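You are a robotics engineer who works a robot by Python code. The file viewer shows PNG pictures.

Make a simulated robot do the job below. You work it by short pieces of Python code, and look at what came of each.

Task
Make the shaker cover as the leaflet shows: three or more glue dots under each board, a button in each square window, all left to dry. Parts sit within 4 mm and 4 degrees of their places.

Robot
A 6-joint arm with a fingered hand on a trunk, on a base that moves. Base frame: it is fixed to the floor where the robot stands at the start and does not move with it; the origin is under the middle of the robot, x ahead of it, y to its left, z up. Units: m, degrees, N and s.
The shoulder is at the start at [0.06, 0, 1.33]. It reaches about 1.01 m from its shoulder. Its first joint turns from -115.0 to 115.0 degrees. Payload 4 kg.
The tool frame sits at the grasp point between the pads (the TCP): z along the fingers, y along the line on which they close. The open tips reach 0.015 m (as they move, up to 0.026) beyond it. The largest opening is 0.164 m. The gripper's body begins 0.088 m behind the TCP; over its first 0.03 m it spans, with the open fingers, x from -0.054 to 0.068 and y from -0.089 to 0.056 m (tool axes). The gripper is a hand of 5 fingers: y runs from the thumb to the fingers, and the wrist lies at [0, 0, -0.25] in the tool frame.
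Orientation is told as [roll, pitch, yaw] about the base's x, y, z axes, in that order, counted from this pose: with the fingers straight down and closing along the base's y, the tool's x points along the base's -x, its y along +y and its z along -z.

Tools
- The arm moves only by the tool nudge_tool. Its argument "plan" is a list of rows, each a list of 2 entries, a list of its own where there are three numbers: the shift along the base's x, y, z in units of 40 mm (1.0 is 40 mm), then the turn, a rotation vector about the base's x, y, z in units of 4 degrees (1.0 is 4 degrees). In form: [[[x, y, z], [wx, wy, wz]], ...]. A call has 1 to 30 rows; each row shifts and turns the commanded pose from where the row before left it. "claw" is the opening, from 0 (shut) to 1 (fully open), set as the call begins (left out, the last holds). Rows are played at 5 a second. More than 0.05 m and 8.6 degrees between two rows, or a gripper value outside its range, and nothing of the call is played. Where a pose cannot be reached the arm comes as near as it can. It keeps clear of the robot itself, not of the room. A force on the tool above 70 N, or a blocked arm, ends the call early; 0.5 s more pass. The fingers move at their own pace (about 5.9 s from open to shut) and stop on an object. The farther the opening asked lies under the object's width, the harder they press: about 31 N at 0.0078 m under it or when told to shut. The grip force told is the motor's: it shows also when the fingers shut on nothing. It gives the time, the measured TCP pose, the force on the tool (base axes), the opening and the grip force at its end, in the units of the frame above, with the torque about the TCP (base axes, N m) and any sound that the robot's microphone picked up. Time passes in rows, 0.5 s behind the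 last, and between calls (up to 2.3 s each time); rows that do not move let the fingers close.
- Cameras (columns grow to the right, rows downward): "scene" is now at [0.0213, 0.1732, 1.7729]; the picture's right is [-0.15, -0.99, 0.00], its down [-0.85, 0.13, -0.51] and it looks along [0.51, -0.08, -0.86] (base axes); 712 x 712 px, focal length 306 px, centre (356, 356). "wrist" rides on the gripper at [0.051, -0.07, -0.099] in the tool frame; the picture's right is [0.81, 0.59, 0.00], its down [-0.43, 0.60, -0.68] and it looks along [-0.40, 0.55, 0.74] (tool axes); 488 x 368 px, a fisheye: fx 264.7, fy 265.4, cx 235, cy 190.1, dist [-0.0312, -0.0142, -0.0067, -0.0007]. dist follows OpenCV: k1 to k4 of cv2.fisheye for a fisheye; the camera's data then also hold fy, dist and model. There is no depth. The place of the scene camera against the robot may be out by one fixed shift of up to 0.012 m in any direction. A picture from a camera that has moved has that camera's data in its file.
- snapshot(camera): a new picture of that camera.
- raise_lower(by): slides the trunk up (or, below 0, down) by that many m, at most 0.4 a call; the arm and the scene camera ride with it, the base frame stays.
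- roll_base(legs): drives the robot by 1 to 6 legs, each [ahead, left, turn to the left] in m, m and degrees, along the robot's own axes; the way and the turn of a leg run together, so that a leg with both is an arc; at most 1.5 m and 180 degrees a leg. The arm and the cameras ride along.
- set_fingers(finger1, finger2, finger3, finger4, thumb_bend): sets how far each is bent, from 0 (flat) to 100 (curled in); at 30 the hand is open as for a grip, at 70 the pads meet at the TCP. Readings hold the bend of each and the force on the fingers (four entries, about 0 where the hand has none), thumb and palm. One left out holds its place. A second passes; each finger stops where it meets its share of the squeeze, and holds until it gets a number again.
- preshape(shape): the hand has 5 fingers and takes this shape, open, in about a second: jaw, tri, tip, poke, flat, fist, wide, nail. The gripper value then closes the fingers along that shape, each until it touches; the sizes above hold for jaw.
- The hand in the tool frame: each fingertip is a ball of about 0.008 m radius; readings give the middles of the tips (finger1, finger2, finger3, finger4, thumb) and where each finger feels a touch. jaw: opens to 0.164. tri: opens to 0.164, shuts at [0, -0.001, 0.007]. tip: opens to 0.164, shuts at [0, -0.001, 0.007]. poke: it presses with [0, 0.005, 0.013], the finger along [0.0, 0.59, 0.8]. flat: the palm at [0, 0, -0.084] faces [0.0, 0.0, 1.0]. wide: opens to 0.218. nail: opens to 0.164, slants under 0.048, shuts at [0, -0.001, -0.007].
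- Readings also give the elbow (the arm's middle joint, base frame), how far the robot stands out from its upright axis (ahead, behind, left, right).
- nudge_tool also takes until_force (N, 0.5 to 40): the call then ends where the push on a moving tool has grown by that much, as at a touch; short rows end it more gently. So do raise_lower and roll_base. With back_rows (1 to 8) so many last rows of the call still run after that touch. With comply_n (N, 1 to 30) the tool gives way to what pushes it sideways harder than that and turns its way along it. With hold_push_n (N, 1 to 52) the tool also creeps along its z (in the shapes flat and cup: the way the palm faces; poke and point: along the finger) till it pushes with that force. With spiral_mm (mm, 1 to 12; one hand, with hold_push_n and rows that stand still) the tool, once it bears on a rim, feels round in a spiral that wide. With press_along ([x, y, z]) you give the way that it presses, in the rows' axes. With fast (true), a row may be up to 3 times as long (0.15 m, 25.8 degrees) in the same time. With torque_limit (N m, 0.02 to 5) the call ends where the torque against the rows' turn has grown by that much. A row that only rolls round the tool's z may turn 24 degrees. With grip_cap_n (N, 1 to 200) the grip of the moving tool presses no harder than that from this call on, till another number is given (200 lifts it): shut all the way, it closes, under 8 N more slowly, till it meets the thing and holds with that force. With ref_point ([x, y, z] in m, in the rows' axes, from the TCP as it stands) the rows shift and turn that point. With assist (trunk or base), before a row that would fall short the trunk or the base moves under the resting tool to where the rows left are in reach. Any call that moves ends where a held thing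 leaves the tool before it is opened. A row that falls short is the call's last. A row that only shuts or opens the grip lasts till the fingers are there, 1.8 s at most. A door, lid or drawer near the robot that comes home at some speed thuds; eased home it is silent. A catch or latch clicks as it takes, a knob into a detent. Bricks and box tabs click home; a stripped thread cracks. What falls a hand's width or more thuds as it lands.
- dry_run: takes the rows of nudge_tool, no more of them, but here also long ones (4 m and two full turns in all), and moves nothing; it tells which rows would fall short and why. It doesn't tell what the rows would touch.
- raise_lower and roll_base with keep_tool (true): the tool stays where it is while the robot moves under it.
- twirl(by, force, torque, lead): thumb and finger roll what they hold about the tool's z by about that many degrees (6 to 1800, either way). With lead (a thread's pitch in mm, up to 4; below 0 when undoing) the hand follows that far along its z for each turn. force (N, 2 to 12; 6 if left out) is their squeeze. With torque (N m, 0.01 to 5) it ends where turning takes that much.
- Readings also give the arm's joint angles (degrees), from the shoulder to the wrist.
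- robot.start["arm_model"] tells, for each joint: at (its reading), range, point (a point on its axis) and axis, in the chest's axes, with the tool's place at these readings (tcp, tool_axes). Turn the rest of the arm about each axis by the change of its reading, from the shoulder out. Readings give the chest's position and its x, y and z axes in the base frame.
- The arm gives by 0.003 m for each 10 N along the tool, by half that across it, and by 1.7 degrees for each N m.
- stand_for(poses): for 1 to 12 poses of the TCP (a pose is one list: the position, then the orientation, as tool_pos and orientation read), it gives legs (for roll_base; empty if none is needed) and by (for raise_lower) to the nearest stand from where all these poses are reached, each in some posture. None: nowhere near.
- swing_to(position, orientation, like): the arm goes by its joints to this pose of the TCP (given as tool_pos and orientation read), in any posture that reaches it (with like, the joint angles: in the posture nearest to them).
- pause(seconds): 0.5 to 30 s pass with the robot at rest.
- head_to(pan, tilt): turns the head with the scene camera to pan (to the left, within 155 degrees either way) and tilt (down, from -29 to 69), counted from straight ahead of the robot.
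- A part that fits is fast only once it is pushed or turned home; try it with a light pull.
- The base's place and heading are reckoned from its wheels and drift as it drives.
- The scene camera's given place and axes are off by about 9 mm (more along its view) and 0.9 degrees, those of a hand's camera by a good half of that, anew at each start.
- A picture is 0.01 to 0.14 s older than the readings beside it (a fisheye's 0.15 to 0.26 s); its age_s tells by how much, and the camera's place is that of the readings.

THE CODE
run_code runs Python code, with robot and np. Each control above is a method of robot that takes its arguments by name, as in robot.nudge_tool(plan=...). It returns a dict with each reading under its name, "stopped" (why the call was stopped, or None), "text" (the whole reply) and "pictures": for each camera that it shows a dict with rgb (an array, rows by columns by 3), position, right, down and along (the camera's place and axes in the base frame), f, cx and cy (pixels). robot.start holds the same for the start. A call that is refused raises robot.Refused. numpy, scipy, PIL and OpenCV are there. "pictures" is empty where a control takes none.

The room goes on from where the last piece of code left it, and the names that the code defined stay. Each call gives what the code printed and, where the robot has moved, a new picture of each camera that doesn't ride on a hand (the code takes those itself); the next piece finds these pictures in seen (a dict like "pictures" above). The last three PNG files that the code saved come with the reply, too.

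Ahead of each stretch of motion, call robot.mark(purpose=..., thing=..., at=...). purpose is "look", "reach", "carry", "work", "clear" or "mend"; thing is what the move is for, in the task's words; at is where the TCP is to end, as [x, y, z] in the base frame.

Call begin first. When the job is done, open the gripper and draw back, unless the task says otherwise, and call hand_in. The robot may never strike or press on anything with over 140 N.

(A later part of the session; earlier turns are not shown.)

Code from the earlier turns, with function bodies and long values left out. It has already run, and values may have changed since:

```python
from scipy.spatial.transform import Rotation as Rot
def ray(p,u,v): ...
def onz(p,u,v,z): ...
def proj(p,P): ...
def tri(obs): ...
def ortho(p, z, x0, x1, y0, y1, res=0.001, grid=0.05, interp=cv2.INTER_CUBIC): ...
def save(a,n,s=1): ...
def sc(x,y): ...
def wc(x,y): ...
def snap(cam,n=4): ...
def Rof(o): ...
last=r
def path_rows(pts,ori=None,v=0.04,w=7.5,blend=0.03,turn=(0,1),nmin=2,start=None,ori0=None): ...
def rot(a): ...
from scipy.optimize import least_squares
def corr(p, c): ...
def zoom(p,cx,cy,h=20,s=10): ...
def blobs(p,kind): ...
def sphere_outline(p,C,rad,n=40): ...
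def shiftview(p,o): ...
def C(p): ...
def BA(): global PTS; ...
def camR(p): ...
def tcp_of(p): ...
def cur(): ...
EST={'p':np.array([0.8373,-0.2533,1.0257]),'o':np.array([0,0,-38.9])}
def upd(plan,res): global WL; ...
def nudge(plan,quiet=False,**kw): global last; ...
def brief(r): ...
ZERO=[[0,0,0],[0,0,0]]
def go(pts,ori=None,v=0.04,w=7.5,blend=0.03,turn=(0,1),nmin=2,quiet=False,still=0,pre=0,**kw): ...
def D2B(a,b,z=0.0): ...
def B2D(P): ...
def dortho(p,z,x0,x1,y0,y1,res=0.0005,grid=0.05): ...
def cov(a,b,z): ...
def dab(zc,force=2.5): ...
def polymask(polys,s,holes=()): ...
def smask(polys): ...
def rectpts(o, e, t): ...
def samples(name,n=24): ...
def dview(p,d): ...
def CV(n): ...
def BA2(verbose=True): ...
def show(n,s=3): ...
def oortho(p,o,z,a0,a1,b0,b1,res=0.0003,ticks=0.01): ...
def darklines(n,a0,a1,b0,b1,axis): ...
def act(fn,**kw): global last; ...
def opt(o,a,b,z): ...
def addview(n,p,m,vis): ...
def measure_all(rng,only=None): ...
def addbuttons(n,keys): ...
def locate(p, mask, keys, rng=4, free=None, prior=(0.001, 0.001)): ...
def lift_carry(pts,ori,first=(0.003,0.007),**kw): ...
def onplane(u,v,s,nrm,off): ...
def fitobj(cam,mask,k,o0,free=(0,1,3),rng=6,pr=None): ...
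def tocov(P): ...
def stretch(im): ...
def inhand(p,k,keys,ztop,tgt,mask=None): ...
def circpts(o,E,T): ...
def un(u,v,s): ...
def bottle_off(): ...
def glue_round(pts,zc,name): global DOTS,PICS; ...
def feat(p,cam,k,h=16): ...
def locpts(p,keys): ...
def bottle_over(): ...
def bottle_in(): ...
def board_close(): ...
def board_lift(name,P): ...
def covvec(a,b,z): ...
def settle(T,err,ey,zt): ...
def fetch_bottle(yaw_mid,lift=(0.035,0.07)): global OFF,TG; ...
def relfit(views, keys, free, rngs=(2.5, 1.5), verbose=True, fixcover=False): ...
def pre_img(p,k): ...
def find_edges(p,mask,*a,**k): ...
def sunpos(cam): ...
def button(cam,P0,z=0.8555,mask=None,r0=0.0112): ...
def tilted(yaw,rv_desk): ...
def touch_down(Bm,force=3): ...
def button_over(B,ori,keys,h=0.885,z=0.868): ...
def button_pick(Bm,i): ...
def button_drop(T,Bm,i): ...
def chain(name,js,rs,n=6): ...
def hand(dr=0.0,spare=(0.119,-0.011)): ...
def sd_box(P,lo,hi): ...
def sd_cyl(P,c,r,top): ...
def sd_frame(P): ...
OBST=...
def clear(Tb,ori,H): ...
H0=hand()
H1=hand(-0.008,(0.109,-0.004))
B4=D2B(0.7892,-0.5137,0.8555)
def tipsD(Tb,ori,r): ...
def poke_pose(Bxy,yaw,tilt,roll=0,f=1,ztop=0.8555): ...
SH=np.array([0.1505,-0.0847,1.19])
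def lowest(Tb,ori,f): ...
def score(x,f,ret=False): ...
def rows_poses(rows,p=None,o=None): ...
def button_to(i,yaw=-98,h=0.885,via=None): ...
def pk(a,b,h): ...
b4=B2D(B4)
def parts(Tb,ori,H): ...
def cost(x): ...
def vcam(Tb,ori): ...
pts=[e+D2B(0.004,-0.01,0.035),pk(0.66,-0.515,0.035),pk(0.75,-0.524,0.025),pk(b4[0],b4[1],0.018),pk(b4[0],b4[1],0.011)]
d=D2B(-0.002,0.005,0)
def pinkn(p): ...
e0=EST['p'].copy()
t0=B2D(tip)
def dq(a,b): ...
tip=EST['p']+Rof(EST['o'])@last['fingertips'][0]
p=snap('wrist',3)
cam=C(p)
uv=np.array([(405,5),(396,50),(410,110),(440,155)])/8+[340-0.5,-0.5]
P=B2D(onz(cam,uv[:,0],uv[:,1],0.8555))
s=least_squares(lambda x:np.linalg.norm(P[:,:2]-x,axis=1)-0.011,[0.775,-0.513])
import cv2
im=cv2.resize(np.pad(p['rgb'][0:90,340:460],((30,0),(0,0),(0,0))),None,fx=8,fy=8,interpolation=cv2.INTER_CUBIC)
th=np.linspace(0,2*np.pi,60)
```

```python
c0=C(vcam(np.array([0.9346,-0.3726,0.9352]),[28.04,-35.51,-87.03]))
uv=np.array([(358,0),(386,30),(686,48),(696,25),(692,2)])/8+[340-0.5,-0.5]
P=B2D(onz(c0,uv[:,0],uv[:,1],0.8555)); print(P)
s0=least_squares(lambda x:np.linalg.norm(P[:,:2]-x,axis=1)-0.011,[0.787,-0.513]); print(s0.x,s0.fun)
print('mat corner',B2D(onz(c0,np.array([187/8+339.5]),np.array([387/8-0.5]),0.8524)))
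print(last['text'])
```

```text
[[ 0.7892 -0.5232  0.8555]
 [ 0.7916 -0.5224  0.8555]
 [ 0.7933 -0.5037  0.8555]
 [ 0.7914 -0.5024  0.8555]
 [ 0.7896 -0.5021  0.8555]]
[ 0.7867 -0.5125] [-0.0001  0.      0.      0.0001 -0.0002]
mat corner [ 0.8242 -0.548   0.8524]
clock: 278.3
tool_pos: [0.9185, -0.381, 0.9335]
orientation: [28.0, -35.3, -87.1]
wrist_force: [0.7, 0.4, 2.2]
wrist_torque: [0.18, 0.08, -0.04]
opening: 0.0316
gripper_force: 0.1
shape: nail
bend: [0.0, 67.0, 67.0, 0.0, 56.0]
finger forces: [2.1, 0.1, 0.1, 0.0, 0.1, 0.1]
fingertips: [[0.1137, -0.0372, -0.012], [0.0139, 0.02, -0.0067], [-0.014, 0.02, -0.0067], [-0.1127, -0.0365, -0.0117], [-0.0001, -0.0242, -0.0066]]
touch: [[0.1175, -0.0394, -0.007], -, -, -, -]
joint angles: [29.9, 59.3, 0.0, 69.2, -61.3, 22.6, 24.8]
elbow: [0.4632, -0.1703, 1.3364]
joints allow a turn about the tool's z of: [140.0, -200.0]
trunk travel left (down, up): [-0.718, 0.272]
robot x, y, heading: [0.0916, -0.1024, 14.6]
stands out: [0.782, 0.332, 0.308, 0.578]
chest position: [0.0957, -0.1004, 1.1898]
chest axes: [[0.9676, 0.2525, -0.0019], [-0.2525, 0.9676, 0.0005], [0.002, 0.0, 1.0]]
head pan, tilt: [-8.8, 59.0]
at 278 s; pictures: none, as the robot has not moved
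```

```python
def tipnow(): return B2D(EST['p']+Rof(EST['o'])@last['fingertips'][0])
def btn_edge(p,guess):
    # fit the button to the pink edge that borders on the mat
    cam=C(p); a=cv2.resize(p['rgb'][0:70,350:460].astype(np.float32),None,fx=4,fy=4,interpolation=cv2.INTER_CUBIC)
    pink=(a[...,0]-a[...,1])>28; grey=(np.abs(a[...,0]-a[...,1])<8)&(np.abs(a[...,0]-a[...,2])<9)
    edge=pink&~cv2.erode(pink.astype(np.uint8),np.ones((3,3))).astype(bool)&cv2.dilate(cv2.erode(grey.astype(np.uint8),np.ones((7,7))),np.ones((23,23))).astype(bool)
    v,u=np.nonzero(edge)
    if len(u)<5: print('no edge'); return None
    P=B2D(onz(cam,(u+0.5)/4+349.5,(v+0.5)/4-0.5,0.8555))
    s=least_squares(lambda x:np.r_[(np.linalg.norm(P[:,:2]-x,axis=1)-0.011)/0.0005,(x-guess)/0.01],guess,loss='soft_l1',x_scale=0.001)
    print('button',s.x,len(u),'rel tip',s.x-tipnow()[:2]); return s.x
bb=btn_edge(p,np.array([0.776,-0.516]))
d=D2B(*(np.array([0.7769,-0.5166])+[0.005,0]-tipnow()[:2]),0); print(B2D(d))
robot.mark(purpose='mend',thing='button',at=list(map(float,EST['p']+d)))
R_=lambda v:[list(map(float,np.array(v)/0.04)),[0,0,0]]
nudge([R_([0,0,0.0035]),R_(d/3+[0,0,0.0005]),R_(d/3),R_(d/3-[0,0,0.001])])
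print(tipnow())
nudge([ZERO]*5,hold_push_n=4,press_along=[0,0,-1]); print(tipnow(),last['fingertips'][0])
p=snap('wrist',3); bb=btn_edge(p,tipnow()[:2]-[0.004,0]); save(p['rgb'][0:90,340:460],'w.png',8)
```

```text
button [ 0.776  -0.5167] 96 rel tip [ 0.0086 -0.0048]
[ 0.0145 -0.0047  0.    ]
t 279.6 pos [0.9318, -0.3824, 0.9349] ori [27.6, -35.8, -86.6] F [-0.5, 0.5, 0.4] T [-0.01, -0.02, -0.01] open 0.0316 grip 0.0 ff [0.0, 0.0, 0.0, 0.0, 0.0, 0.1] bend [0.0, 67.0, 67.0, 0.0, 56.0] q [29.5, 61.6, 0.0, 64.6, -57.3, 24.3, 20.1] stopped None []
   pred [ 0.9322 -0.3828  0.9373] cam [ 0.9328 -0.3829  0.9367] [ 27.81 -35.74 -86.75] est [ 0.9322 -0.3827  0.9368]
[ 0.7839 -0.521   0.865 ]
t 281.1 pos [0.9316, -0.382, 0.9335] ori [27.6, -35.3, -86.6] F [0.6, -0.3, 3.3] T [0.25, 0.13, 0.02] open 0.0316 grip 0.0 ff [3.4, 0.0, 0.0, 0.0, 0.0, 0.0] bend [0.0, 67.0, 67.0, 0.0, 56.0] q [29.6, 61.6, 0.0, 64.5, -56.1, 24.2, 19.0] stopped None ['mean force: [0.27, -0.65, 3.23]', 'touch: [[0.1205, -0.0441, -0.0094], -, -, -, -]']
   pred [ 0.9322 -0.3827  0.9368] cam [ 0.932  -0.3834  0.9356] [ 27.6  -35.3  -86.51] est [ 0.9321 -0.3827  0.936 ]
[ 0.7817 -0.5158  0.8645] [0.1141, -0.037, -0.0124]
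no edge
at 281 s; pictures: scene, w.png
```

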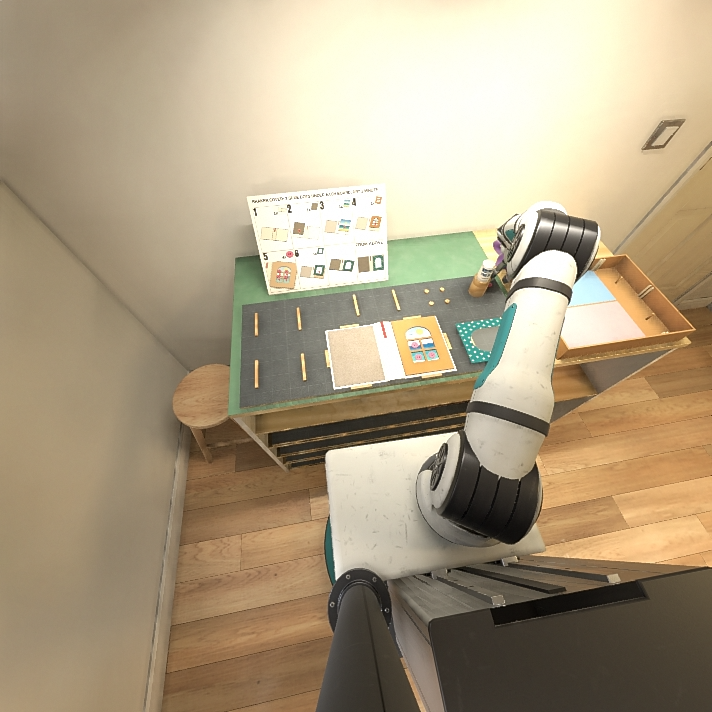

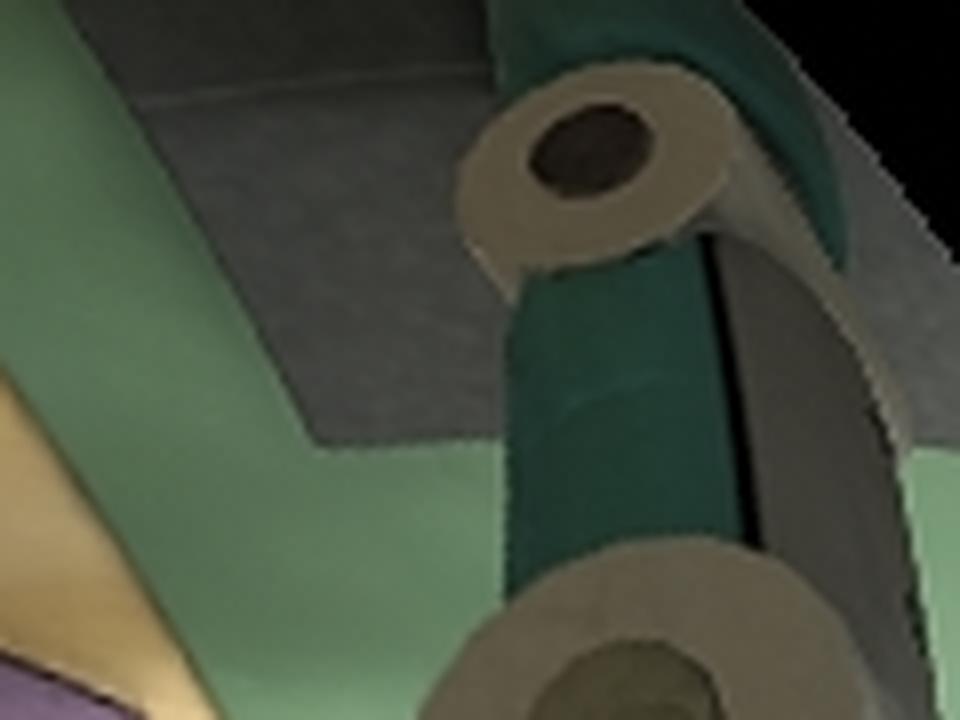

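```python
def dq(a,b):
    t=tipnow(); return EST['p']+D2B(a-t[0],b-t[1],0)
robot.mark(purpose='work',thing='button',at=list(map(float,dq(0.678,-0.51))))
go([dq(0.757,-0.519)],None,v=0.006,hold_push_n=3.5,press_along=[0,0,-1]); print(tipnow(),last['fingertips'][0])
p=snap('wrist',3); bb=btn_edge(p,tipnow()[:2]); save(p['rgb'][0:90,340:460],'w.png',8)
ps=snap('scene',4); save(ps['rgb'][250:330,455:535],'s.png',10)
```

```text
t 282.8 pos [0.9084, -0.3909, 0.9328] ori [27.7, -35.6, -86.6] F [-0.2, -0.1, 0.2] T [-0.01, 0.03, -0.02] open 0.0316 grip 0.0 ff [0.0, 0.0, 0.0, 0.0, 0.0, 0.0] bend [0.0, 67.0, 67.0, 0.0, 56.0] q [30.8, 58.7, 0.0, 70.8, -63.5, 21.7, 26.0] stopped None []
   pred [ 0.909  -0.3922  0.936 ] cam [ 0.9095 -0.3924  0.9332] [ 27.84 -35.7  -86.8 ] est [ 0.909  -0.392   0.9349]
[ 0.7576 -0.5218  0.8624] [0.1124, -0.0371, -0.0098]
button [ 0.7769 -0.5199] 181 rel tip [0.0194 0.0019]
at 283 s; pictures: scene, w.png, s.png
```

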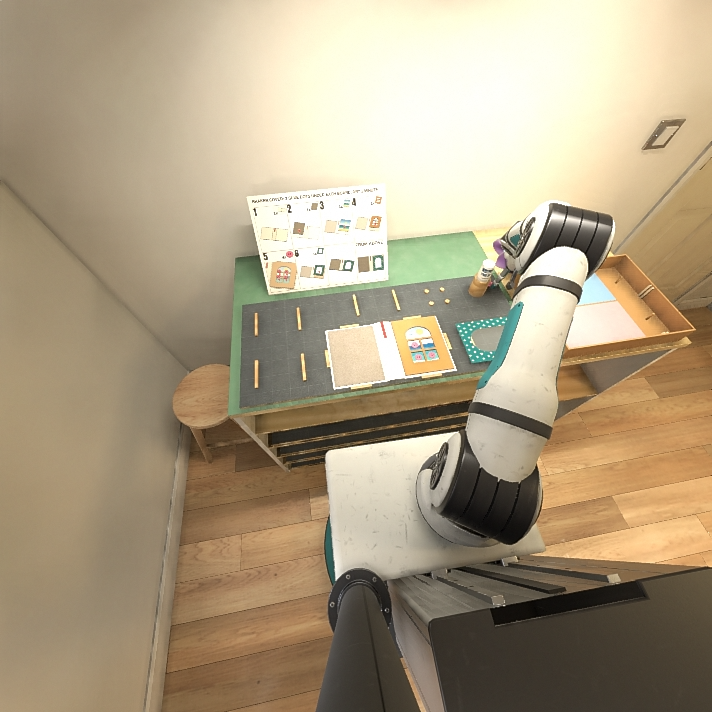

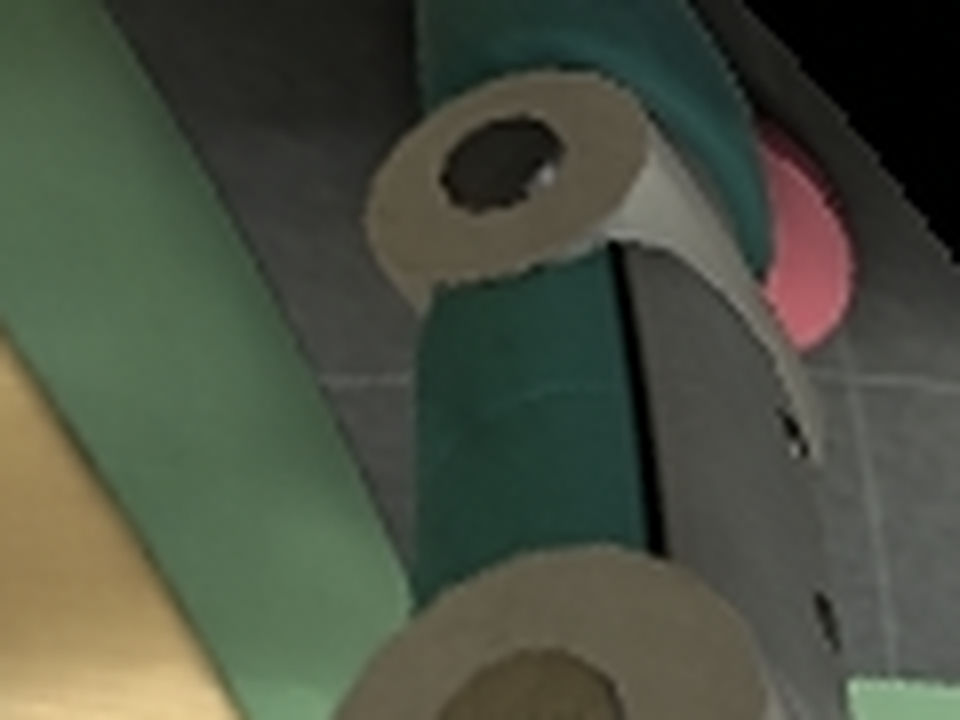

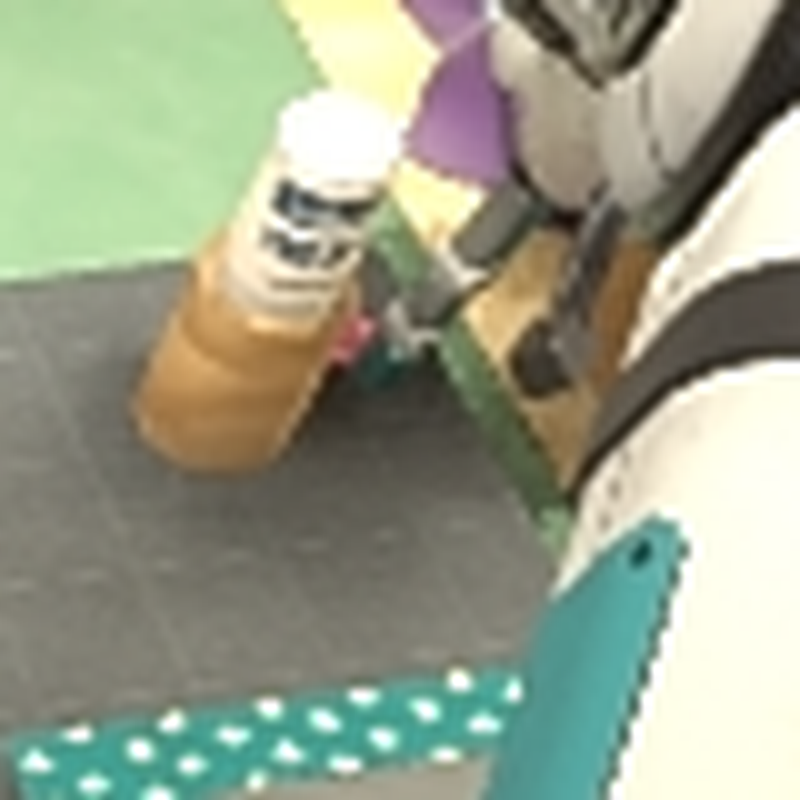

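```python
import time; t_=time.time()
SA=np.vstack([S for k,S in H0.items()]+[H1['f1'],H1['f4']])
def clr(Tb,ori,S=SA):
    P=B2D(Tb+S[:,:3]@Rof(ori).T)
    return min((OBST[n](P)-S[:,3]).min() for n in ('holder','bottle','frame','tray','cloth'))
As=np.arange(0.68,0.861,0.01); Bs=np.arange(-0.57,-0.469,0.01)
print('      ',' '.join('%9.2f'%b for b in Bs))
for a in As:
    row=[]
    for b in Bs:
        c=[(clr(D2B(a,b,0.853),[0,0,y]),y) for y in range(-280,61,10)]
        m=max(c); row.append('%4.0f/%4d'%(m[0]*1000,m[1]))
    print('%.2f  '%a,' '.join(row))
print(time.time()-t_)
for k in ('f2','th','f1'): print(k,np.round(H0[k],3))
```

```text
-0.57     -0.56     -0.55     -0.54     -0.53     -0.52     -0.51     -0.50     -0.49     -0.48     -0.47
0.68    -30/-160  -24/-160  -14/-160  -11/-150   -5/  30    5/  30   10/  30    5/  30   -5/  30   -5/-280   -4/ -70
0.69    -30/-160  -24/-160  -19/-150  -11/-150   -5/  30    1/-110    2/-110   -3/  30   -8/-120  -12/-200  -14/-150
0.70    -30/-160  -24/-170  -17/-170  -12/-220   -8/-220   -7/-110   -5/  40  -11/-110  -17/-130  -21/  30  -23/  30
0.71    -30/ -20  -24/-160  -14/-170  -12/-140   -7/-220   -9/-230  -12/-110  -19/  40  -24/ -40  -27/  10  -27/  10
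0.72    -27/-240  -23/ -20  -14/-170  -12/-170   -7/-220   -9/-230  -18/-100  -25/  60  -27/  40  -22/  40  -19/  60
0.73    -26/ -30  -21/-240  -14/-160  -10/-160   -5/-210  -13/-220  -22/ -20  -27/  60  -22/  40  -15/-140   -9/-160
0.74    -22/-250  -18/ -30  -14/-160  -12/-120   -6/-210  -15/-150  -24/-140  -26/  60  -17/-100   -9/-120  -12/-140
0.75    -21/ -40  -16/-250  -12/ -30  -12/-190   -6/-200  -16/-190  -25/-130  -25/-130  -16/ -70  -10/-240  -12/-240
0.76    -18/-260  -14/ -40  -11/-170   -9/-180   -6/-190  -15/-120  -24/-130  -26/  30  -17/ -50   -9/-210  -11/-190
0.77    -12/-260  -10/-180   -8/-180   -5/-180   -4/-180  -13/-110  -22/  50  -27/  30  -21/ -70  -14/ -70   -9/-170
0.78     -9/ -50   -8/-190   -7/-190   -2/-170   -1/-180   -9/  40  -18/-230  -25/  40  -27/  50  -22/  60  -18/ -20
0.79     -5/-270   -5/-270   -5/-270   -2/-170    4/-170   -5/-170  -12/-220  -19/  60  -25/  10  -27/  20  -26/  20
0.80    -10/-280  -10/-280   -8/  10   -2/-170    6/-170    2/-160   -6/-160  -12/-160  -17/ -80  -21/   0  -24/   0
0.81    -12/-140  -11/-150  -11/-150   -2/-170    6/-160    6/-160    2/-150   -4/   0   -9/-280  -12/-140  -14/-120
0.82    -15/ -70  -12/-150  -10/-160   -2/-170    6/-160   13/-150   10/   0    5/-140    0/  10   -3/  20   -5/-190
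0.83    -19/ -80  -13/ -80   -9/-160   -3/-160    5/-160   13/-150   15/   0   13/-210   10/-130    7/  20    5/-190
0.84    -20/ -80  -17/  60  -12/-160   -3/-160    5/-160   13/-150   20/-140   20/  10   17/-200   15/  20   15/-190
0.85    -26/  60  -18/ -90  -12/-160   -2/-160    8/-160   13/-150   18/-140   24/-210   25/-200   21/-120   22/  30
0.86    -27/ -90  -22/-170  -12/-160   -2/-160    8/-160   12/-150   15/   0   22/-220   27/  20   29/-120   30/  30
1.827988624572754
f2 [[ 0.027  0.037 -0.088  0.012]
 [ 0.029  0.04  -0.078  0.012]
 [ 0.031  0.043 -0.069  0.012]
 [ 0.033  0.045 -0.059  0.011]
 [ 0.035  0.048 -0.05   0.011]
 [ 0.037  0.051 -0.04   0.011]
 [ 0.037  0.051 -0.04   0.011]
 [ 0.035  0.048 -0.035  0.011]
 [ 0.033  0.045 -0.03   0.01 ]
 [ 0.03   0.042 -0.026  0.01 ]
 [ 0.028  0.039 -0.021  0.01 ]
 [ 0.026  0.036 -0.016  0.01 ]
 [ 0.026  0.036 -0.016  0.01 ]
 [ 0.024  0.032 -0.014  0.009]
 [ 0.021  0.029 -0.013  0.009]
 [ 0.019  0.026 -0.011  0.009]
 [ 0.016  0.023 -0.01   0.008]
 [ 0.014  0.019 -0.008  0.008]]
th [[-0.    -0.046 -0.088  0.013]
 [-0.    -0.05  -0.08   0.013]
 [-0.    -0.054 -0.072  0.013]
 [-0.    -0.057 -0.063  0.013]
 [-0.    -0.061 -0.055  0.013]
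 [-0.    -0.065 -0.047  0.013]
 [-0.    -0.065 -0.047  0.013]
 [-0.    -0.061 -0.042  0.013]
 [-0.    -0.058 -0.036  0.012]
 [-0.    -0.054 -0.031  0.012]
 [-0.    -0.051 -0.026  0.011]
 [-0.    -0.047 -0.021  0.011]
 [-0.    -0.047 -0.021  0.011]
 [-0.    -0.042 -0.018  0.01 ]
 [-0.    -0.038 -0.016  0.01 ]
 [-0.    -0.033 -0.013  0.009]
 [-0.    -0.029 -0.011  0.009]
 [-0.    -0.024 -0.008  0.008]]
f1 [[ 0.044 -0.014 -0.088  0.012]
 [ 0.05  -0.016 -0.081  0.012]
 [ 0.056 -0.018 -0.075  0.012]
 [ 0.063 -0.02  -0.068  0.011]
 [ 0.069 -0.022 -0.062  0.011]
 [ 0.075 -0.024 -0.055  0.011]
 [ 0.075 -0.024 -0.055  0.011]
 [ 0.08  -0.026 -0.05   0.011]
 [ 0.084 -0.027 -0.045  0.01 ]
 [ 0.088 -0.029 -0.04   0.01 ]
 [ 0.093 -0.03  -0.036  0.01 ]
 [ 0.097 -0.032 -0.031  0.01 ]
 [ 0.097 -0.032 -0.031  0.01 ]
 [ 0.1   -0.033 -0.027  0.009]
 [ 0.103 -0.034 -0.023  0.009]
 [ 0.107 -0.035 -0.019  0.009]
 [ 0.11  -0.036 -0.015  0.008]
 [ 0.113 -0.037 -0.011  0.008]]
at 283 s; pictures: none, as the robot has not moved
```

```python
def cone(rt=0.018,bulge=0.004):
    H={}
    for k,az in dict(f1=-18,f2=54,f3=126,f4=198,th=-90).items():
        u=np.array([np.cos(np.radians(az)),np.sin(np.radians(az))]); t=np.linspace(0,1,12)
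        r=0.046+(rt-0.046)*t+bulge*np.sin(np.pi*t)
        H[k]=np.c_[r[:,None]*u,-0.088+0.095*t,0.0125-0.0045*t]
    H['palm']=H0['palm']; H['cam']=H0['cam']; return H
HC=cone(); SC=np.vstack(list(HC.values()))
def rake_pose(ab,head,tilt,az=-54,rt=0.018,zc=0.8604,M=None):
    # middle between the two low tips at desk ab; wrist leans to the desk heading 'head'
    yaw=head+15-180+az
    u=np.array([np.cos(np.radians(head+15)),np.sin(np.radians(head+15)),0])
    R=Rot.from_rotvec(np.cross([0,0,1],u)*tilt,degrees=True)*Rot.from_euler('z',yaw,degrees=True)
    ori=R.as_euler('xyz',degrees=True)
    if M is None: M=np.array([np.cos(np.radians(az))*rt*0.809,np.sin(np.radians(az))*rt*0.809,0.007])
    return D2B(ab[0],ab[1],zc)-Rof(ori)@M,ori
RP=[(0.797,-0.517),(0.785,-0.519),(0.77,-0.521),(0.755,-0.521),(0.74,-0.519),(0.715,-0.515),(0.692,-0.51)]
for az in (-54,-126):
    print('az',az)
    for head in (180,188,196,204,212):
        row=[]
        for tilt in (20,25,30,35,40,45,50):
            cs=[clr(*rake_pose(q,head,tilt,az),SC) for q in RP]
            T_,o_=rake_pose(RP[0],head,tilt,az); w=T_+Rof(o_)@[0,0,-0.25]
            row.append('%3.0f(%d) %.2f'%(min(cs)*1000,np.argmin(cs),np.linalg.norm(w-SH)))
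        print(head,' | '.join(row))
T_,o_=rake_pose(RP[0],196,40); print(o_,[np.round(B2D(T_+Rof(o_)@HC[k][-1,:3]),3) for k in ('f1','th','f2','f3','f4')])
```

```text
az -54
180 -17(1) 0.72 | -19(0) 0.71 | -20(0) 0.69 | -20(0) 0.68 | -19(0) 0.66 | -20(0) 0.65 | -18(0) 0.65
188 -14(3) 0.73 | -14(0) 0.71 | -14(0) 0.70 | -13(1) 0.69 | -14(0) 0.68 | -12(0) 0.67 | -10(0) 0.66
196 -13(2) 0.74 | -11(1) 0.72 | -10(1) 0.71 |  -9(0) 0.70 |  -8(0) 0.70 |  -7(1) 0.69 |  -7(1) 0.68
204 -11(3) 0.75 |  -9(3) 0.74 |  -6(2) 0.73 |  -5(2) 0.72 |  -5(1) 0.71 |  -4(1) 0.71 |  -2(0) 0.71
212  -9(3) 0.75 |  -7(2) 0.75 |  -5(2) 0.74 |  -8(2) 0.74 |  -9(2) 0.73 | -11(3) 0.73 | -12(3) 0.73
az -126
180 -17(1) 0.72 | -19(0) 0.71 | -20(0) 0.69 | -20(0) 0.68 | -19(0) 0.66 | -20(0) 0.65 | -18(0) 0.65
188 -14(3) 0.73 | -14(0) 0.71 | -14(0) 0.70 | -13(1) 0.69 | -14(0) 0.68 | -12(0) 0.67 | -10(0) 0.66
196 -13(2) 0.74 | -11(1) 0.72 | -10(1) 0.71 |  -9(0) 0.70 |  -8(0) 0.70 |  -7(1) 0.69 |  -7(1) 0.68
204 -11(3) 0.75 |  -9(3) 0.74 |  -6(2) 0.73 |  -5(2) 0.72 |  -5(1) 0.71 |  -4(1) 0.71 |  -2(0) 0.71
212  -9(3) 0.75 |  -7(2) 0.75 |  -5(2) 0.74 |  -3(1) 0.74 |  -2(1) 0.73 |   0(1) 0.73 |  -4(2) 0.73
[ 34.1705 -22.1988 -29.9013] [array([ 0.794, -0.507,  0.86 ]), array([ 0.8  , -0.527,  0.86 ]), array([ 0.807, -0.496,  0.873]), array([ 0.821, -0.51 ,  0.881]), array([ 0.817, -0.529,  0.873])]
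at 283 s; pictures: none, as the robot has not moved
```

```python
def matedge(p,a0,a1):
    # b of the mat's right edge as this picture shows it
    cam=C(p); out=[]; im=p['rgb'].astype(np.float32); g=im[...,1]-im[...,2]
    from scipy.ndimage import map_coordinates
    for a in np.linspace(a0,a1,9):
        bs=np.linspace(-0.562,-0.538,97); q=proj(cam,np.array([D2B(a,b,0.8524) for b in bs]))
        if q[:,1].min()<1: continue
        v=map_coordinates(g,[q[:,1],q[:,0]],order=1); hi,lo=v[:12].mean(),v[-12:].mean()
        if hi-lo<10: continue
        out.append((a,bs[0]+np.clip((v-lo)/(hi-lo),-0.2,1.2).mean()*0.024))
    return np.array(out)
def tipcam(p):
    T_,o_=tcp_of(p); return B2D(T_+Rof(o_)@last['fingertips'][0])
def tipread(): return B2D(np.array(last['tool_pos'])+Rof(last['orientation'])@last['fingertips'][0])
cam=C(p)
uv=np.array([(775,150),(815,200),(845,265),(835,318),(805,348)])/8+[340-0.5,-0.5]
P=B2D(onz(cam,uv[:,0],uv[:,1],0.8555))
s=least_squares(lambda x:np.linalg.norm(P[:,:2]-x,axis=1)-0.0108,[0.777,-0.52]); print(s.x,s.fun); bb=s.x
me=matedge(p,0.765,0.79); print(me); print(tipcam(p),tipread(),tipnow())
print(matedge(ps,0.68,0.73))
t=tipcam(p); d=D2B(bb[0]+0.0215-t[0],bb[1]-t[1],0)
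robot.mark(purpose='mend',thing='button',at=list(map(float,EST['p']+d)))
e=EST['p'].copy()
go([e+[0,0,0.0075],e+d+[0,0,0.0075],e+d+[0,0,0.0015]],None,v=0.012,blend=0.004,still=1)
p=snap('wrist',3); save(p['rgb'][0:90,340:460],'w.png',8); print(tipcam(p),tipread(),tipnow(),last['fingertips'][0]); print(matedge(p,0.80,0.82))
ps=snap('scene',4); save(ps['rgb'][250:330,455:535],'s.png',10)
```

```text
[ 0.7774 -0.5204] [ 0.0004 -0.0003 -0.0001  0.      0.0002]
[[ 0.765  -0.5523]
 [ 0.7681 -0.5521]
 [ 0.7712 -0.5526]
 [ 0.7838 -0.5548]
 [ 0.7869 -0.5541]
 [ 0.79   -0.5542]]
[ 0.758  -0.5224  0.8605] [ 0.757  -0.5205  0.8604] [ 0.7576 -0.5218  0.8624]
[[ 0.68   -0.5451]
 [ 0.6863 -0.5478]
 [ 0.6925 -0.5493]
 [ 0.6987 -0.5496]
 [ 0.705  -0.5501]
 [ 0.7113 -0.5491]
 [ 0.7175 -0.5494]
 [ 0.7238 -0.5492]
 [ 0.73   -0.5488]]
t 284.6 pos [0.9475, -0.3787, 0.935] ori [27.7, -35.7, -86.6] F [0.0, -0.1, 0.6] T [0.03, 0.01, -0.02] open 0.0316 grip 0.0 ff [0.0, 0.0, 0.1, 0.1, 0.1, 0.0] bend [0.0, 67.0, 67.0, 0.0, 56.0] q [28.9, 64.4, 0.0, 59.3, -53.3, 26.1, 16.1] stopped None []
   pred [ 0.948  -0.3795  0.9364] cam [ 0.9497 -0.38    0.9347] [ 27.85 -35.85 -86.76] est [ 0.9482 -0.3794  0.9359]
[ 0.8011 -0.524   0.8633] [ 0.799  -0.5221  0.8639] [ 0.7998 -0.5229  0.8647] [0.1093, -0.0358, -0.0086]
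[[ 0.805  -0.5507]
 [ 0.8075 -0.551 ]
 [ 0.81   -0.5513]
 [ 0.8125 -0.5514]
 [ 0.815  -0.5508]
 [ 0.8175 -0.5526]
 [ 0.82   -0.5543]]
at 285 s; pictures: scene, w.png, s.png
```

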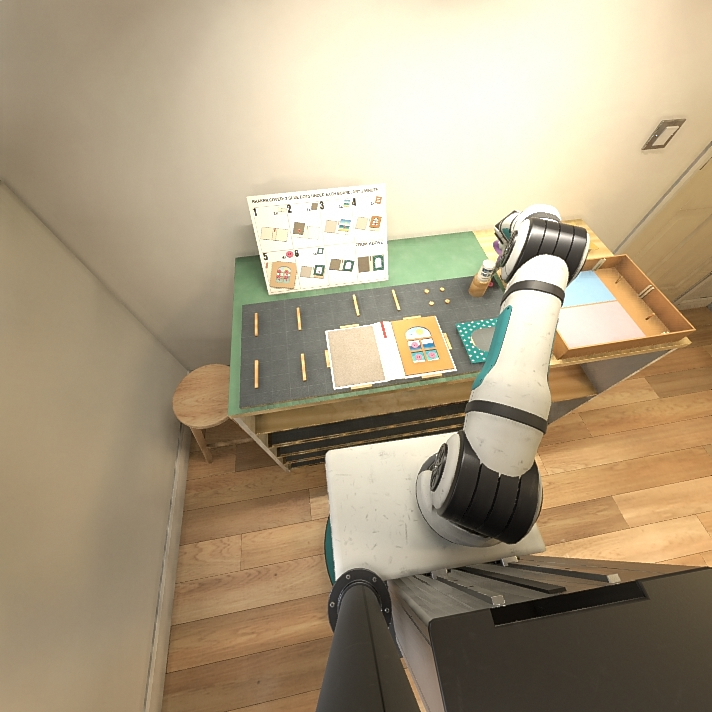

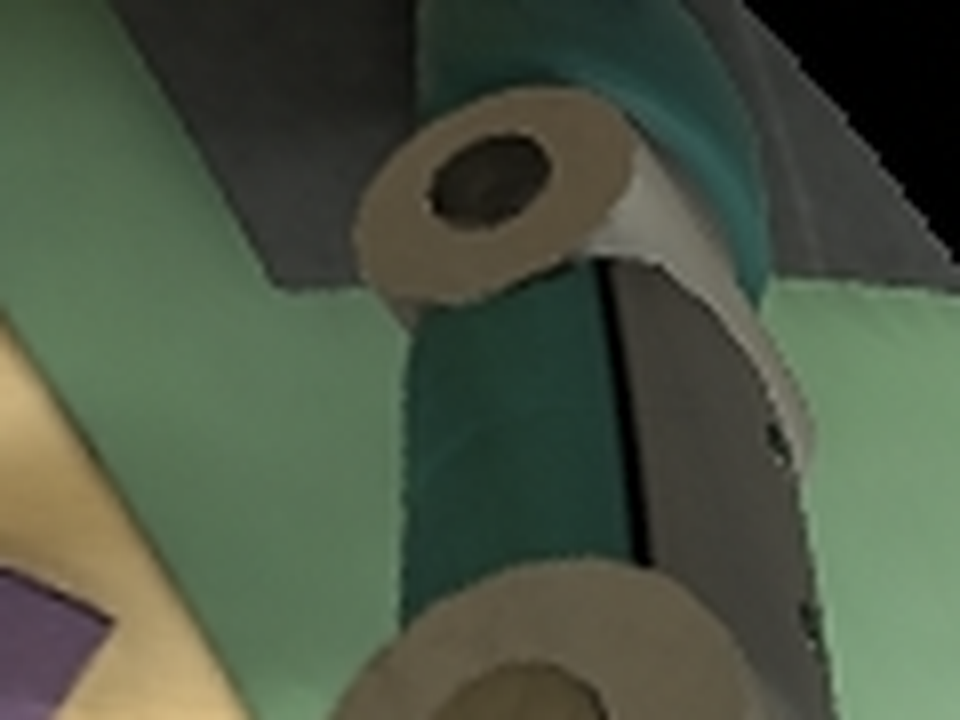

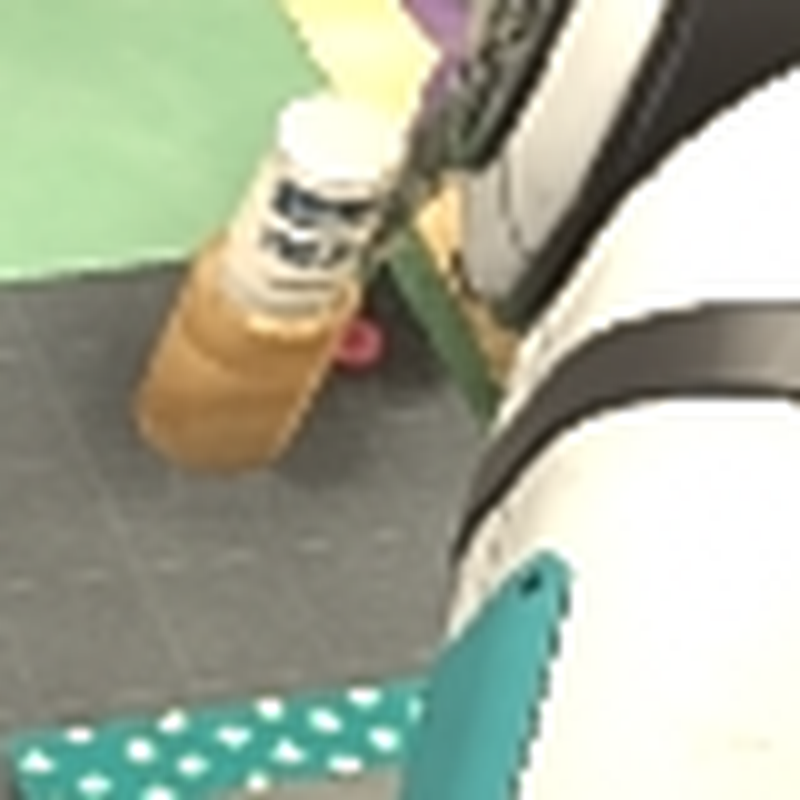

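```python
FT=np.array([0.1112,-0.0365,-0.0092]); EDGE=-0.5495
def tiprel(p):
    T_,o_=tcp_of(p); t=B2D(T_+Rof(o_)@FT); me=matedge(p,t[0]+0.004,t[0]+0.014)
    tr=B2D(np.array(last['tool_pos'])+Rof(last['orientation'])@FT)
    out=np.array([(t[0]+tr[0])/2,t[1]-np.median(me[:,1])+EDGE,(t[2]+tr[2])/2]); print('tip',out,'cam',t,'read',tr,'edge',np.median(me[:,1])); return out
def sbutton(ps,guess):
    cam=C(ps); q=proj(cam,D2B(guess[0],guess[1],0.8545)); u0,v0=int(q[0])-12,int(q[1])-12
    a=ps['rgb'][v0:v0+25,u0:u0+25].astype(float)
    w=np.clip(a[...,0]-a[...,1]-15,0,None)*((a[...,2]-a[...,1])>-4)
    from scipy.ndimage import label,binary_fill_holes
    w=np.clip(w/(0.6*w.max()),0,1); L,n=label(w>0.15); k=1+np.argmax([w[L==i+1].sum() for i in range(n)]); w=w*(L==k); w=np.maximum(w,binary_fill_holes(w>0.5)&~(w>0.5))
    vv,uu=np.mgrid[:25,:25]; u=(w*uu).sum()/w.sum()+u0; v=(w*vv).sum()/w.sum()+v0
    B=B2D(onz(cam,np.array([u]),np.array([v]),0.8545))[0]; print('button',B,'px',u,v,w.sum()); return B[:2]
t=tiprel(p); B_=sbutton(ps,bb); print(matedge(ps,0.73,0.79))
print('holes',B2D(onz(C(ps),np.array([455+35.4-0.5]),np.array([250+34.2-0.5]),0.8555)))
b_line=EDGE+0.0323-0.0003
e=EST['p'].copy(); dz=0.8611-t[2]
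pts=[e+D2B(0.7955-t[0],b_line-t[1],dz),e+D2B(0.765-t[0],b_line-t[1],dz)]
robot.mark(purpose='work',thing='button',at=list(map(float,pts[-1])))
go(pts,None,v=0.006,blend=0.002,still=1)
p=snap('wrist',3); save(p['rgb'][0:90,340:460],'w.png',8); t=tiprel(p)
ps=snap('scene',5); save(ps['rgb'][250:330,455:535],'s.png',10); B_=sbutton(ps,t[:2]-[0.017,0]); print(matedge(ps,0.70,0.74))
```

```text
tip [ 0.7995 -0.5206  0.8626] cam [ 0.8005 -0.5222  0.8623] read [ 0.7985 -0.5203  0.8629] edge -0.5511032772138715
button 0.7702952325098908 px 491.1138647019424 284.1138647019424 7.8994708994708995
Traceback (most recent call last):
  File "code115", line 14, in <module>
    t=tiprel(p); B_=sbutton(ps,bb); print(matedge(ps,0.73,0.79))
                    ~~~~~~~^^^^^^^
  File "code115", line 13, in sbutton
    B=B2D(onz(cam,np.array([u]),np.array([v]),0.8545))[0]; print('button',B,'px',u,v,w.sum()); return B[:2]
                                                                                                      ~^^^^
IndexError: invalid index to scalar variable.
at 285 s; pictures: none, as the robot has not moved
```

```python
a=ps['rgb'][279:290,485:497].astype(int)
print(a[...,0]-a[...,1]); print(a[...,2]-a[...,1])
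def sbutton(ps,guess):
    cam=C(ps); q=proj(cam,D2B(guess[0],guess[1],0.8545)); u0,v0=int(q[0])-12,int(q[1])-12
    a=ps['rgb'][v0:v0+25,u0:u0+25].astype(float)
    w=np.clip(a[...,0]+a[...,2]-2*a[...,1]-12,0,None)
    from scipy.ndimage import label,binary_fill_holes
    w=np.clip(w/(0.6*w.max()),0,1); L,n=label(w>0.15); k=1+np.argmax([w[L==i+1].sum() for i in range(n)]); w=w*(L==k); w=np.maximum(w,binary_fill_holes(w>0.5)&~(w>0.5))
    vv,uu=np.mgrid[:25,:25]; u=(w*uu).sum()/w.sum()+u0; v=(w*vv).sum()/w.sum()+v0
    B=B2D(onz(cam,np.array([u]),np.array([v]),0.8545)); print('button',B,'px',u,v,w.sum()); return B[:2]
B_=sbutton(ps,bb); print(matedge(ps,0.73,0.79))
print('holes',B2D(onz(C(ps),np.array([455+35.4-0.5]),np.array([250+34.2-0.5]),0.8555)))
```

```text
[[ 17  17  21  26  31  28  16   6   1  -4 -10 -15]
 [ 18  20  24  31  36  33  22  10   3  -1  -6 -12]
 [ 27  28  33  39  44  43  34  20   9   3  -2  -8]
 [ 39  39  42  47  55  60  53  38  19   7   1  -4]
 [ 44  44  46  54  65  72  71  55  29  11   4   0]
 [ 44  44  49  57  70  78  76  59  32  12   6   2]
 [ 43  44  47  55  65  70  66  49  26  10   5   4]
 [ 44  41  38  39  44  48  42  29  15   7   4   4]
 [ 43  37  27  21  21  22  19  13   7   5   4   4]
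 [ 39  31  19  11   8   8   7   6   4   4   3   3]
 [ 35  24  13   6   5   4   4   4   3   3   3   3]]
[[-32 -33 -36 -41 -46 -41 -27 -14 -11 -14 -22 -28]
 [-35 -37 -42 -46 -46 -36 -22 -11  -9 -11 -18 -24]
 [-43 -46 -49 -48 -41 -27 -15  -8  -7  -8 -13 -20]
 [-54 -55 -53 -47 -33 -16  -7  -4  -6  -8 -11 -15]
 [-59 -57 -52 -40 -23  -8  -2  -1  -5  -7  -9 -13]
 [-55 -53 -46 -33 -15  -3   1  -2  -5  -8  -7 -10]
 [-52 -49 -41 -26 -11  -3  -1  -3  -6  -8  -8  -9]
 [-51 -47 -36 -21 -10  -5  -4  -6  -7  -8  -9  -9]
 [-50 -43 -30 -17  -9  -7  -7  -8  -9  -9 -10  -9]
 [-47 -37 -24 -14 -10  -9 -10  -9 -10 -10 -10  -9]
 [-41 -29 -17 -12 -10 -10 -10 -11 -10 -10 -10 -10]]
button [ 0.7712 -0.52    0.8545] px 490.51321279554935 283.98887343532687 18.435897435897434
[[ 0.745  -0.5476]
 [ 0.7525 -0.5491]
 [ 0.76   -0.5491]
 [ 0.7675 -0.5487]
 [ 0.775  -0.548 ]
 [ 0.7825 -0.5475]
 [ 0.79   -0.5473]]
holes [ 0.7719 -0.5177  0.8555]
at 285 s; pictures: none, as the robot has not moved
```

```python
b_line=EDGE+0.0317
e=EST['p'].copy(); dz=0.8612-t[2]
pts=[e+D2B(0.7960-t[0],b_line-t[1],dz),e+D2B(0.765-t[0],b_line-t[1],dz)]
robot.mark(purpose='work',thing='button',at=list(map(float,pts[-1])))
go(pts,None,v=0.006,blend=0.002,still=1)
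def lookpush():
    global p,ps,t,B_
    p=snap('wrist',3); save(p['rgb'][0:90,340:460],'w.png',8); t=tiprel(p)
    ps=snap('scene',5); save(ps['rgb'][250:330,455:535],'s.png',10); B_=sbutton(ps,t[:2]-[0.017,0]); print(matedge(ps,B_[0]-0.005,B_[0]+0.03)[:,1])
lookpush()
```

```text
t 286.5 pos [0.9135, -0.3858, 0.9333] ori [27.8, -35.9, -86.7] F [0.2, 0.2, 0.3] T [0.02, 0.02, 0.0] open 0.0316 grip 0.0 ff [0.0, 0.0, 0.0, 0.1, 0.0, 0.0] bend [0.0, 67.0, 67.0, 0.0, 56.0] q [30.2, 59.0, 0.0, 70.0, -62.9, 22.4, 25.8] stopped None []
   pred [ 0.9142 -0.3856  0.9344] cam [ 0.9148 -0.3862  0.9332] [ 27.74 -35.77 -86.71] est [ 0.9142 -0.3857  0.934 ]
tip [ 0.7645 -0.5174  0.861 ] cam [ 0.7651 -0.519   0.861 ] read [ 0.7639 -0.5186  0.8609] edge -0.5511428351402283
button [ 0.7451 -0.5138  0.8545] px 491.5612177365983 289.7165232737701 26.982142857142854
[-0.5472 -0.5453 -0.5432 -0.5427 -0.543  -0.5445 -0.5465 -0.5481 -0.549 ]
at 287 s; pictures: scene, w.png, s.png
```

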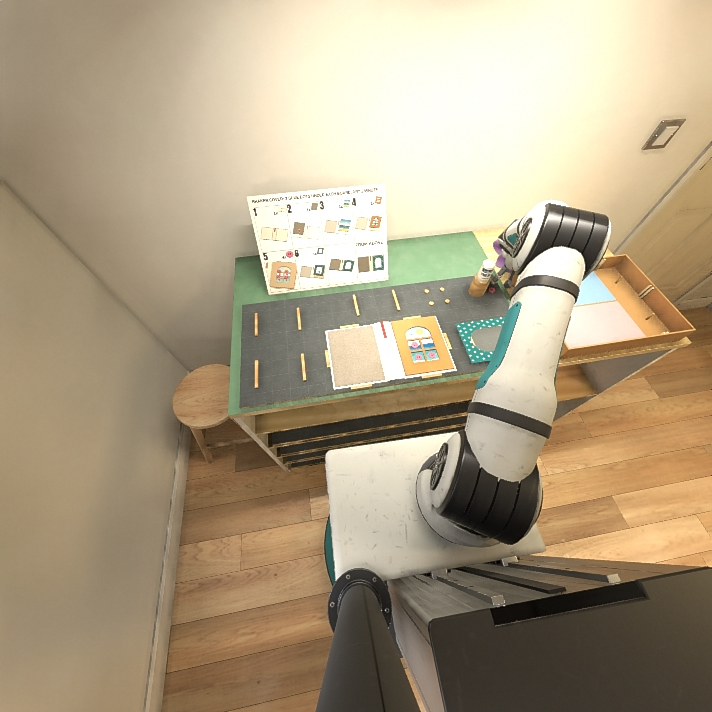

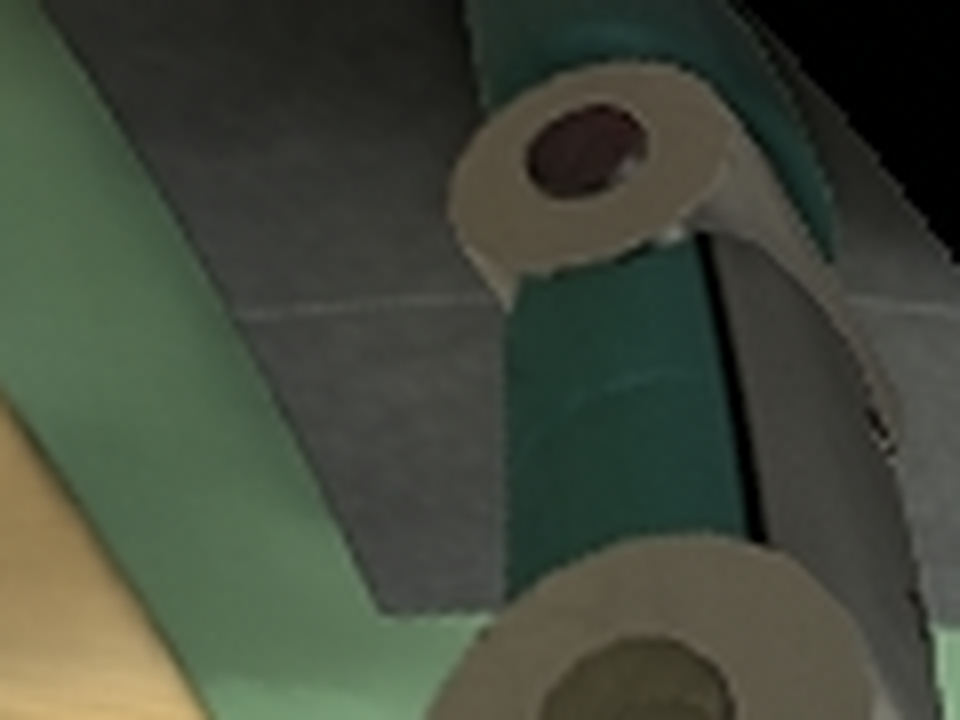

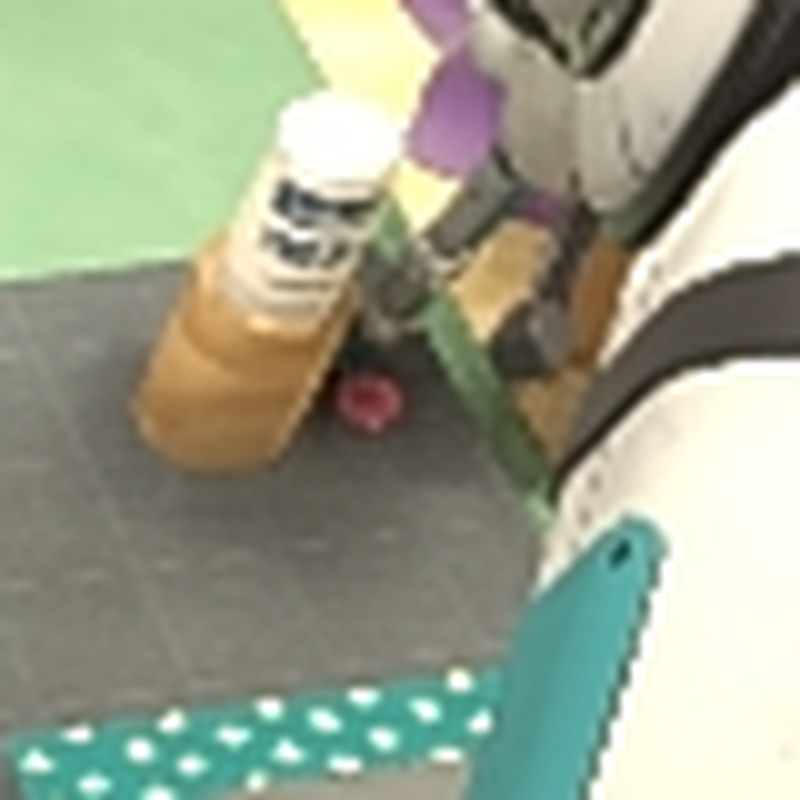

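```python
print(last['fingertips'][0])
e=EST['p'].copy()
pts=[e+D2B(-0.003,0.0006,0),e+D2B(-0.034,0.0015,0)]
robot.mark(purpose='work',thing='button',at=list(map(float,pts[-1])))
go(pts,None,v=0.006,blend=0.002,still=1); print(last['fingertips'][0])
lookpush()
```

```text
[0.1125, -0.0362, -0.0107]
t 288.8 pos [0.8812, -0.3931, 0.9336] ori [27.7, -35.8, -86.6] F [0.2, 0.5, 0.2] T [0.04, -0.01, -0.01] open 0.0316 grip 0.1 ff [0.3, 0.1, 0.0, 0.0, 0.0, 0.0] bend [0.0, 67.0, 67.0, 0.0, 56.0] q [31.6, 54.6, 0.0, 78.5, -72.4, 19.8, 35.0] stopped None []
   pred [ 0.8809 -0.3931  0.934 ] cam [ 0.8803 -0.3929  0.9339] [ 27.78 -35.72 -86.72] est [ 0.8809 -0.3931  0.9339]
[0.1118, -0.0378, -0.0102]
tip [ 0.7304 -0.5152  0.8616] cam [ 0.7301 -0.5166  0.8618] read [ 0.7307 -0.5171  0.8614] edge -0.5509523936435581
button [ 0.7141 -0.5146  0.8545] px 495.2561544301052 296.48476304088496 31.363945578231295
[-0.5435 -0.5431 -0.5433 -0.5434 -0.5448 -0.5472 -0.5494 -0.5503 -0.5515]
at 289 s; pictures: scene, w.png, s.png
```

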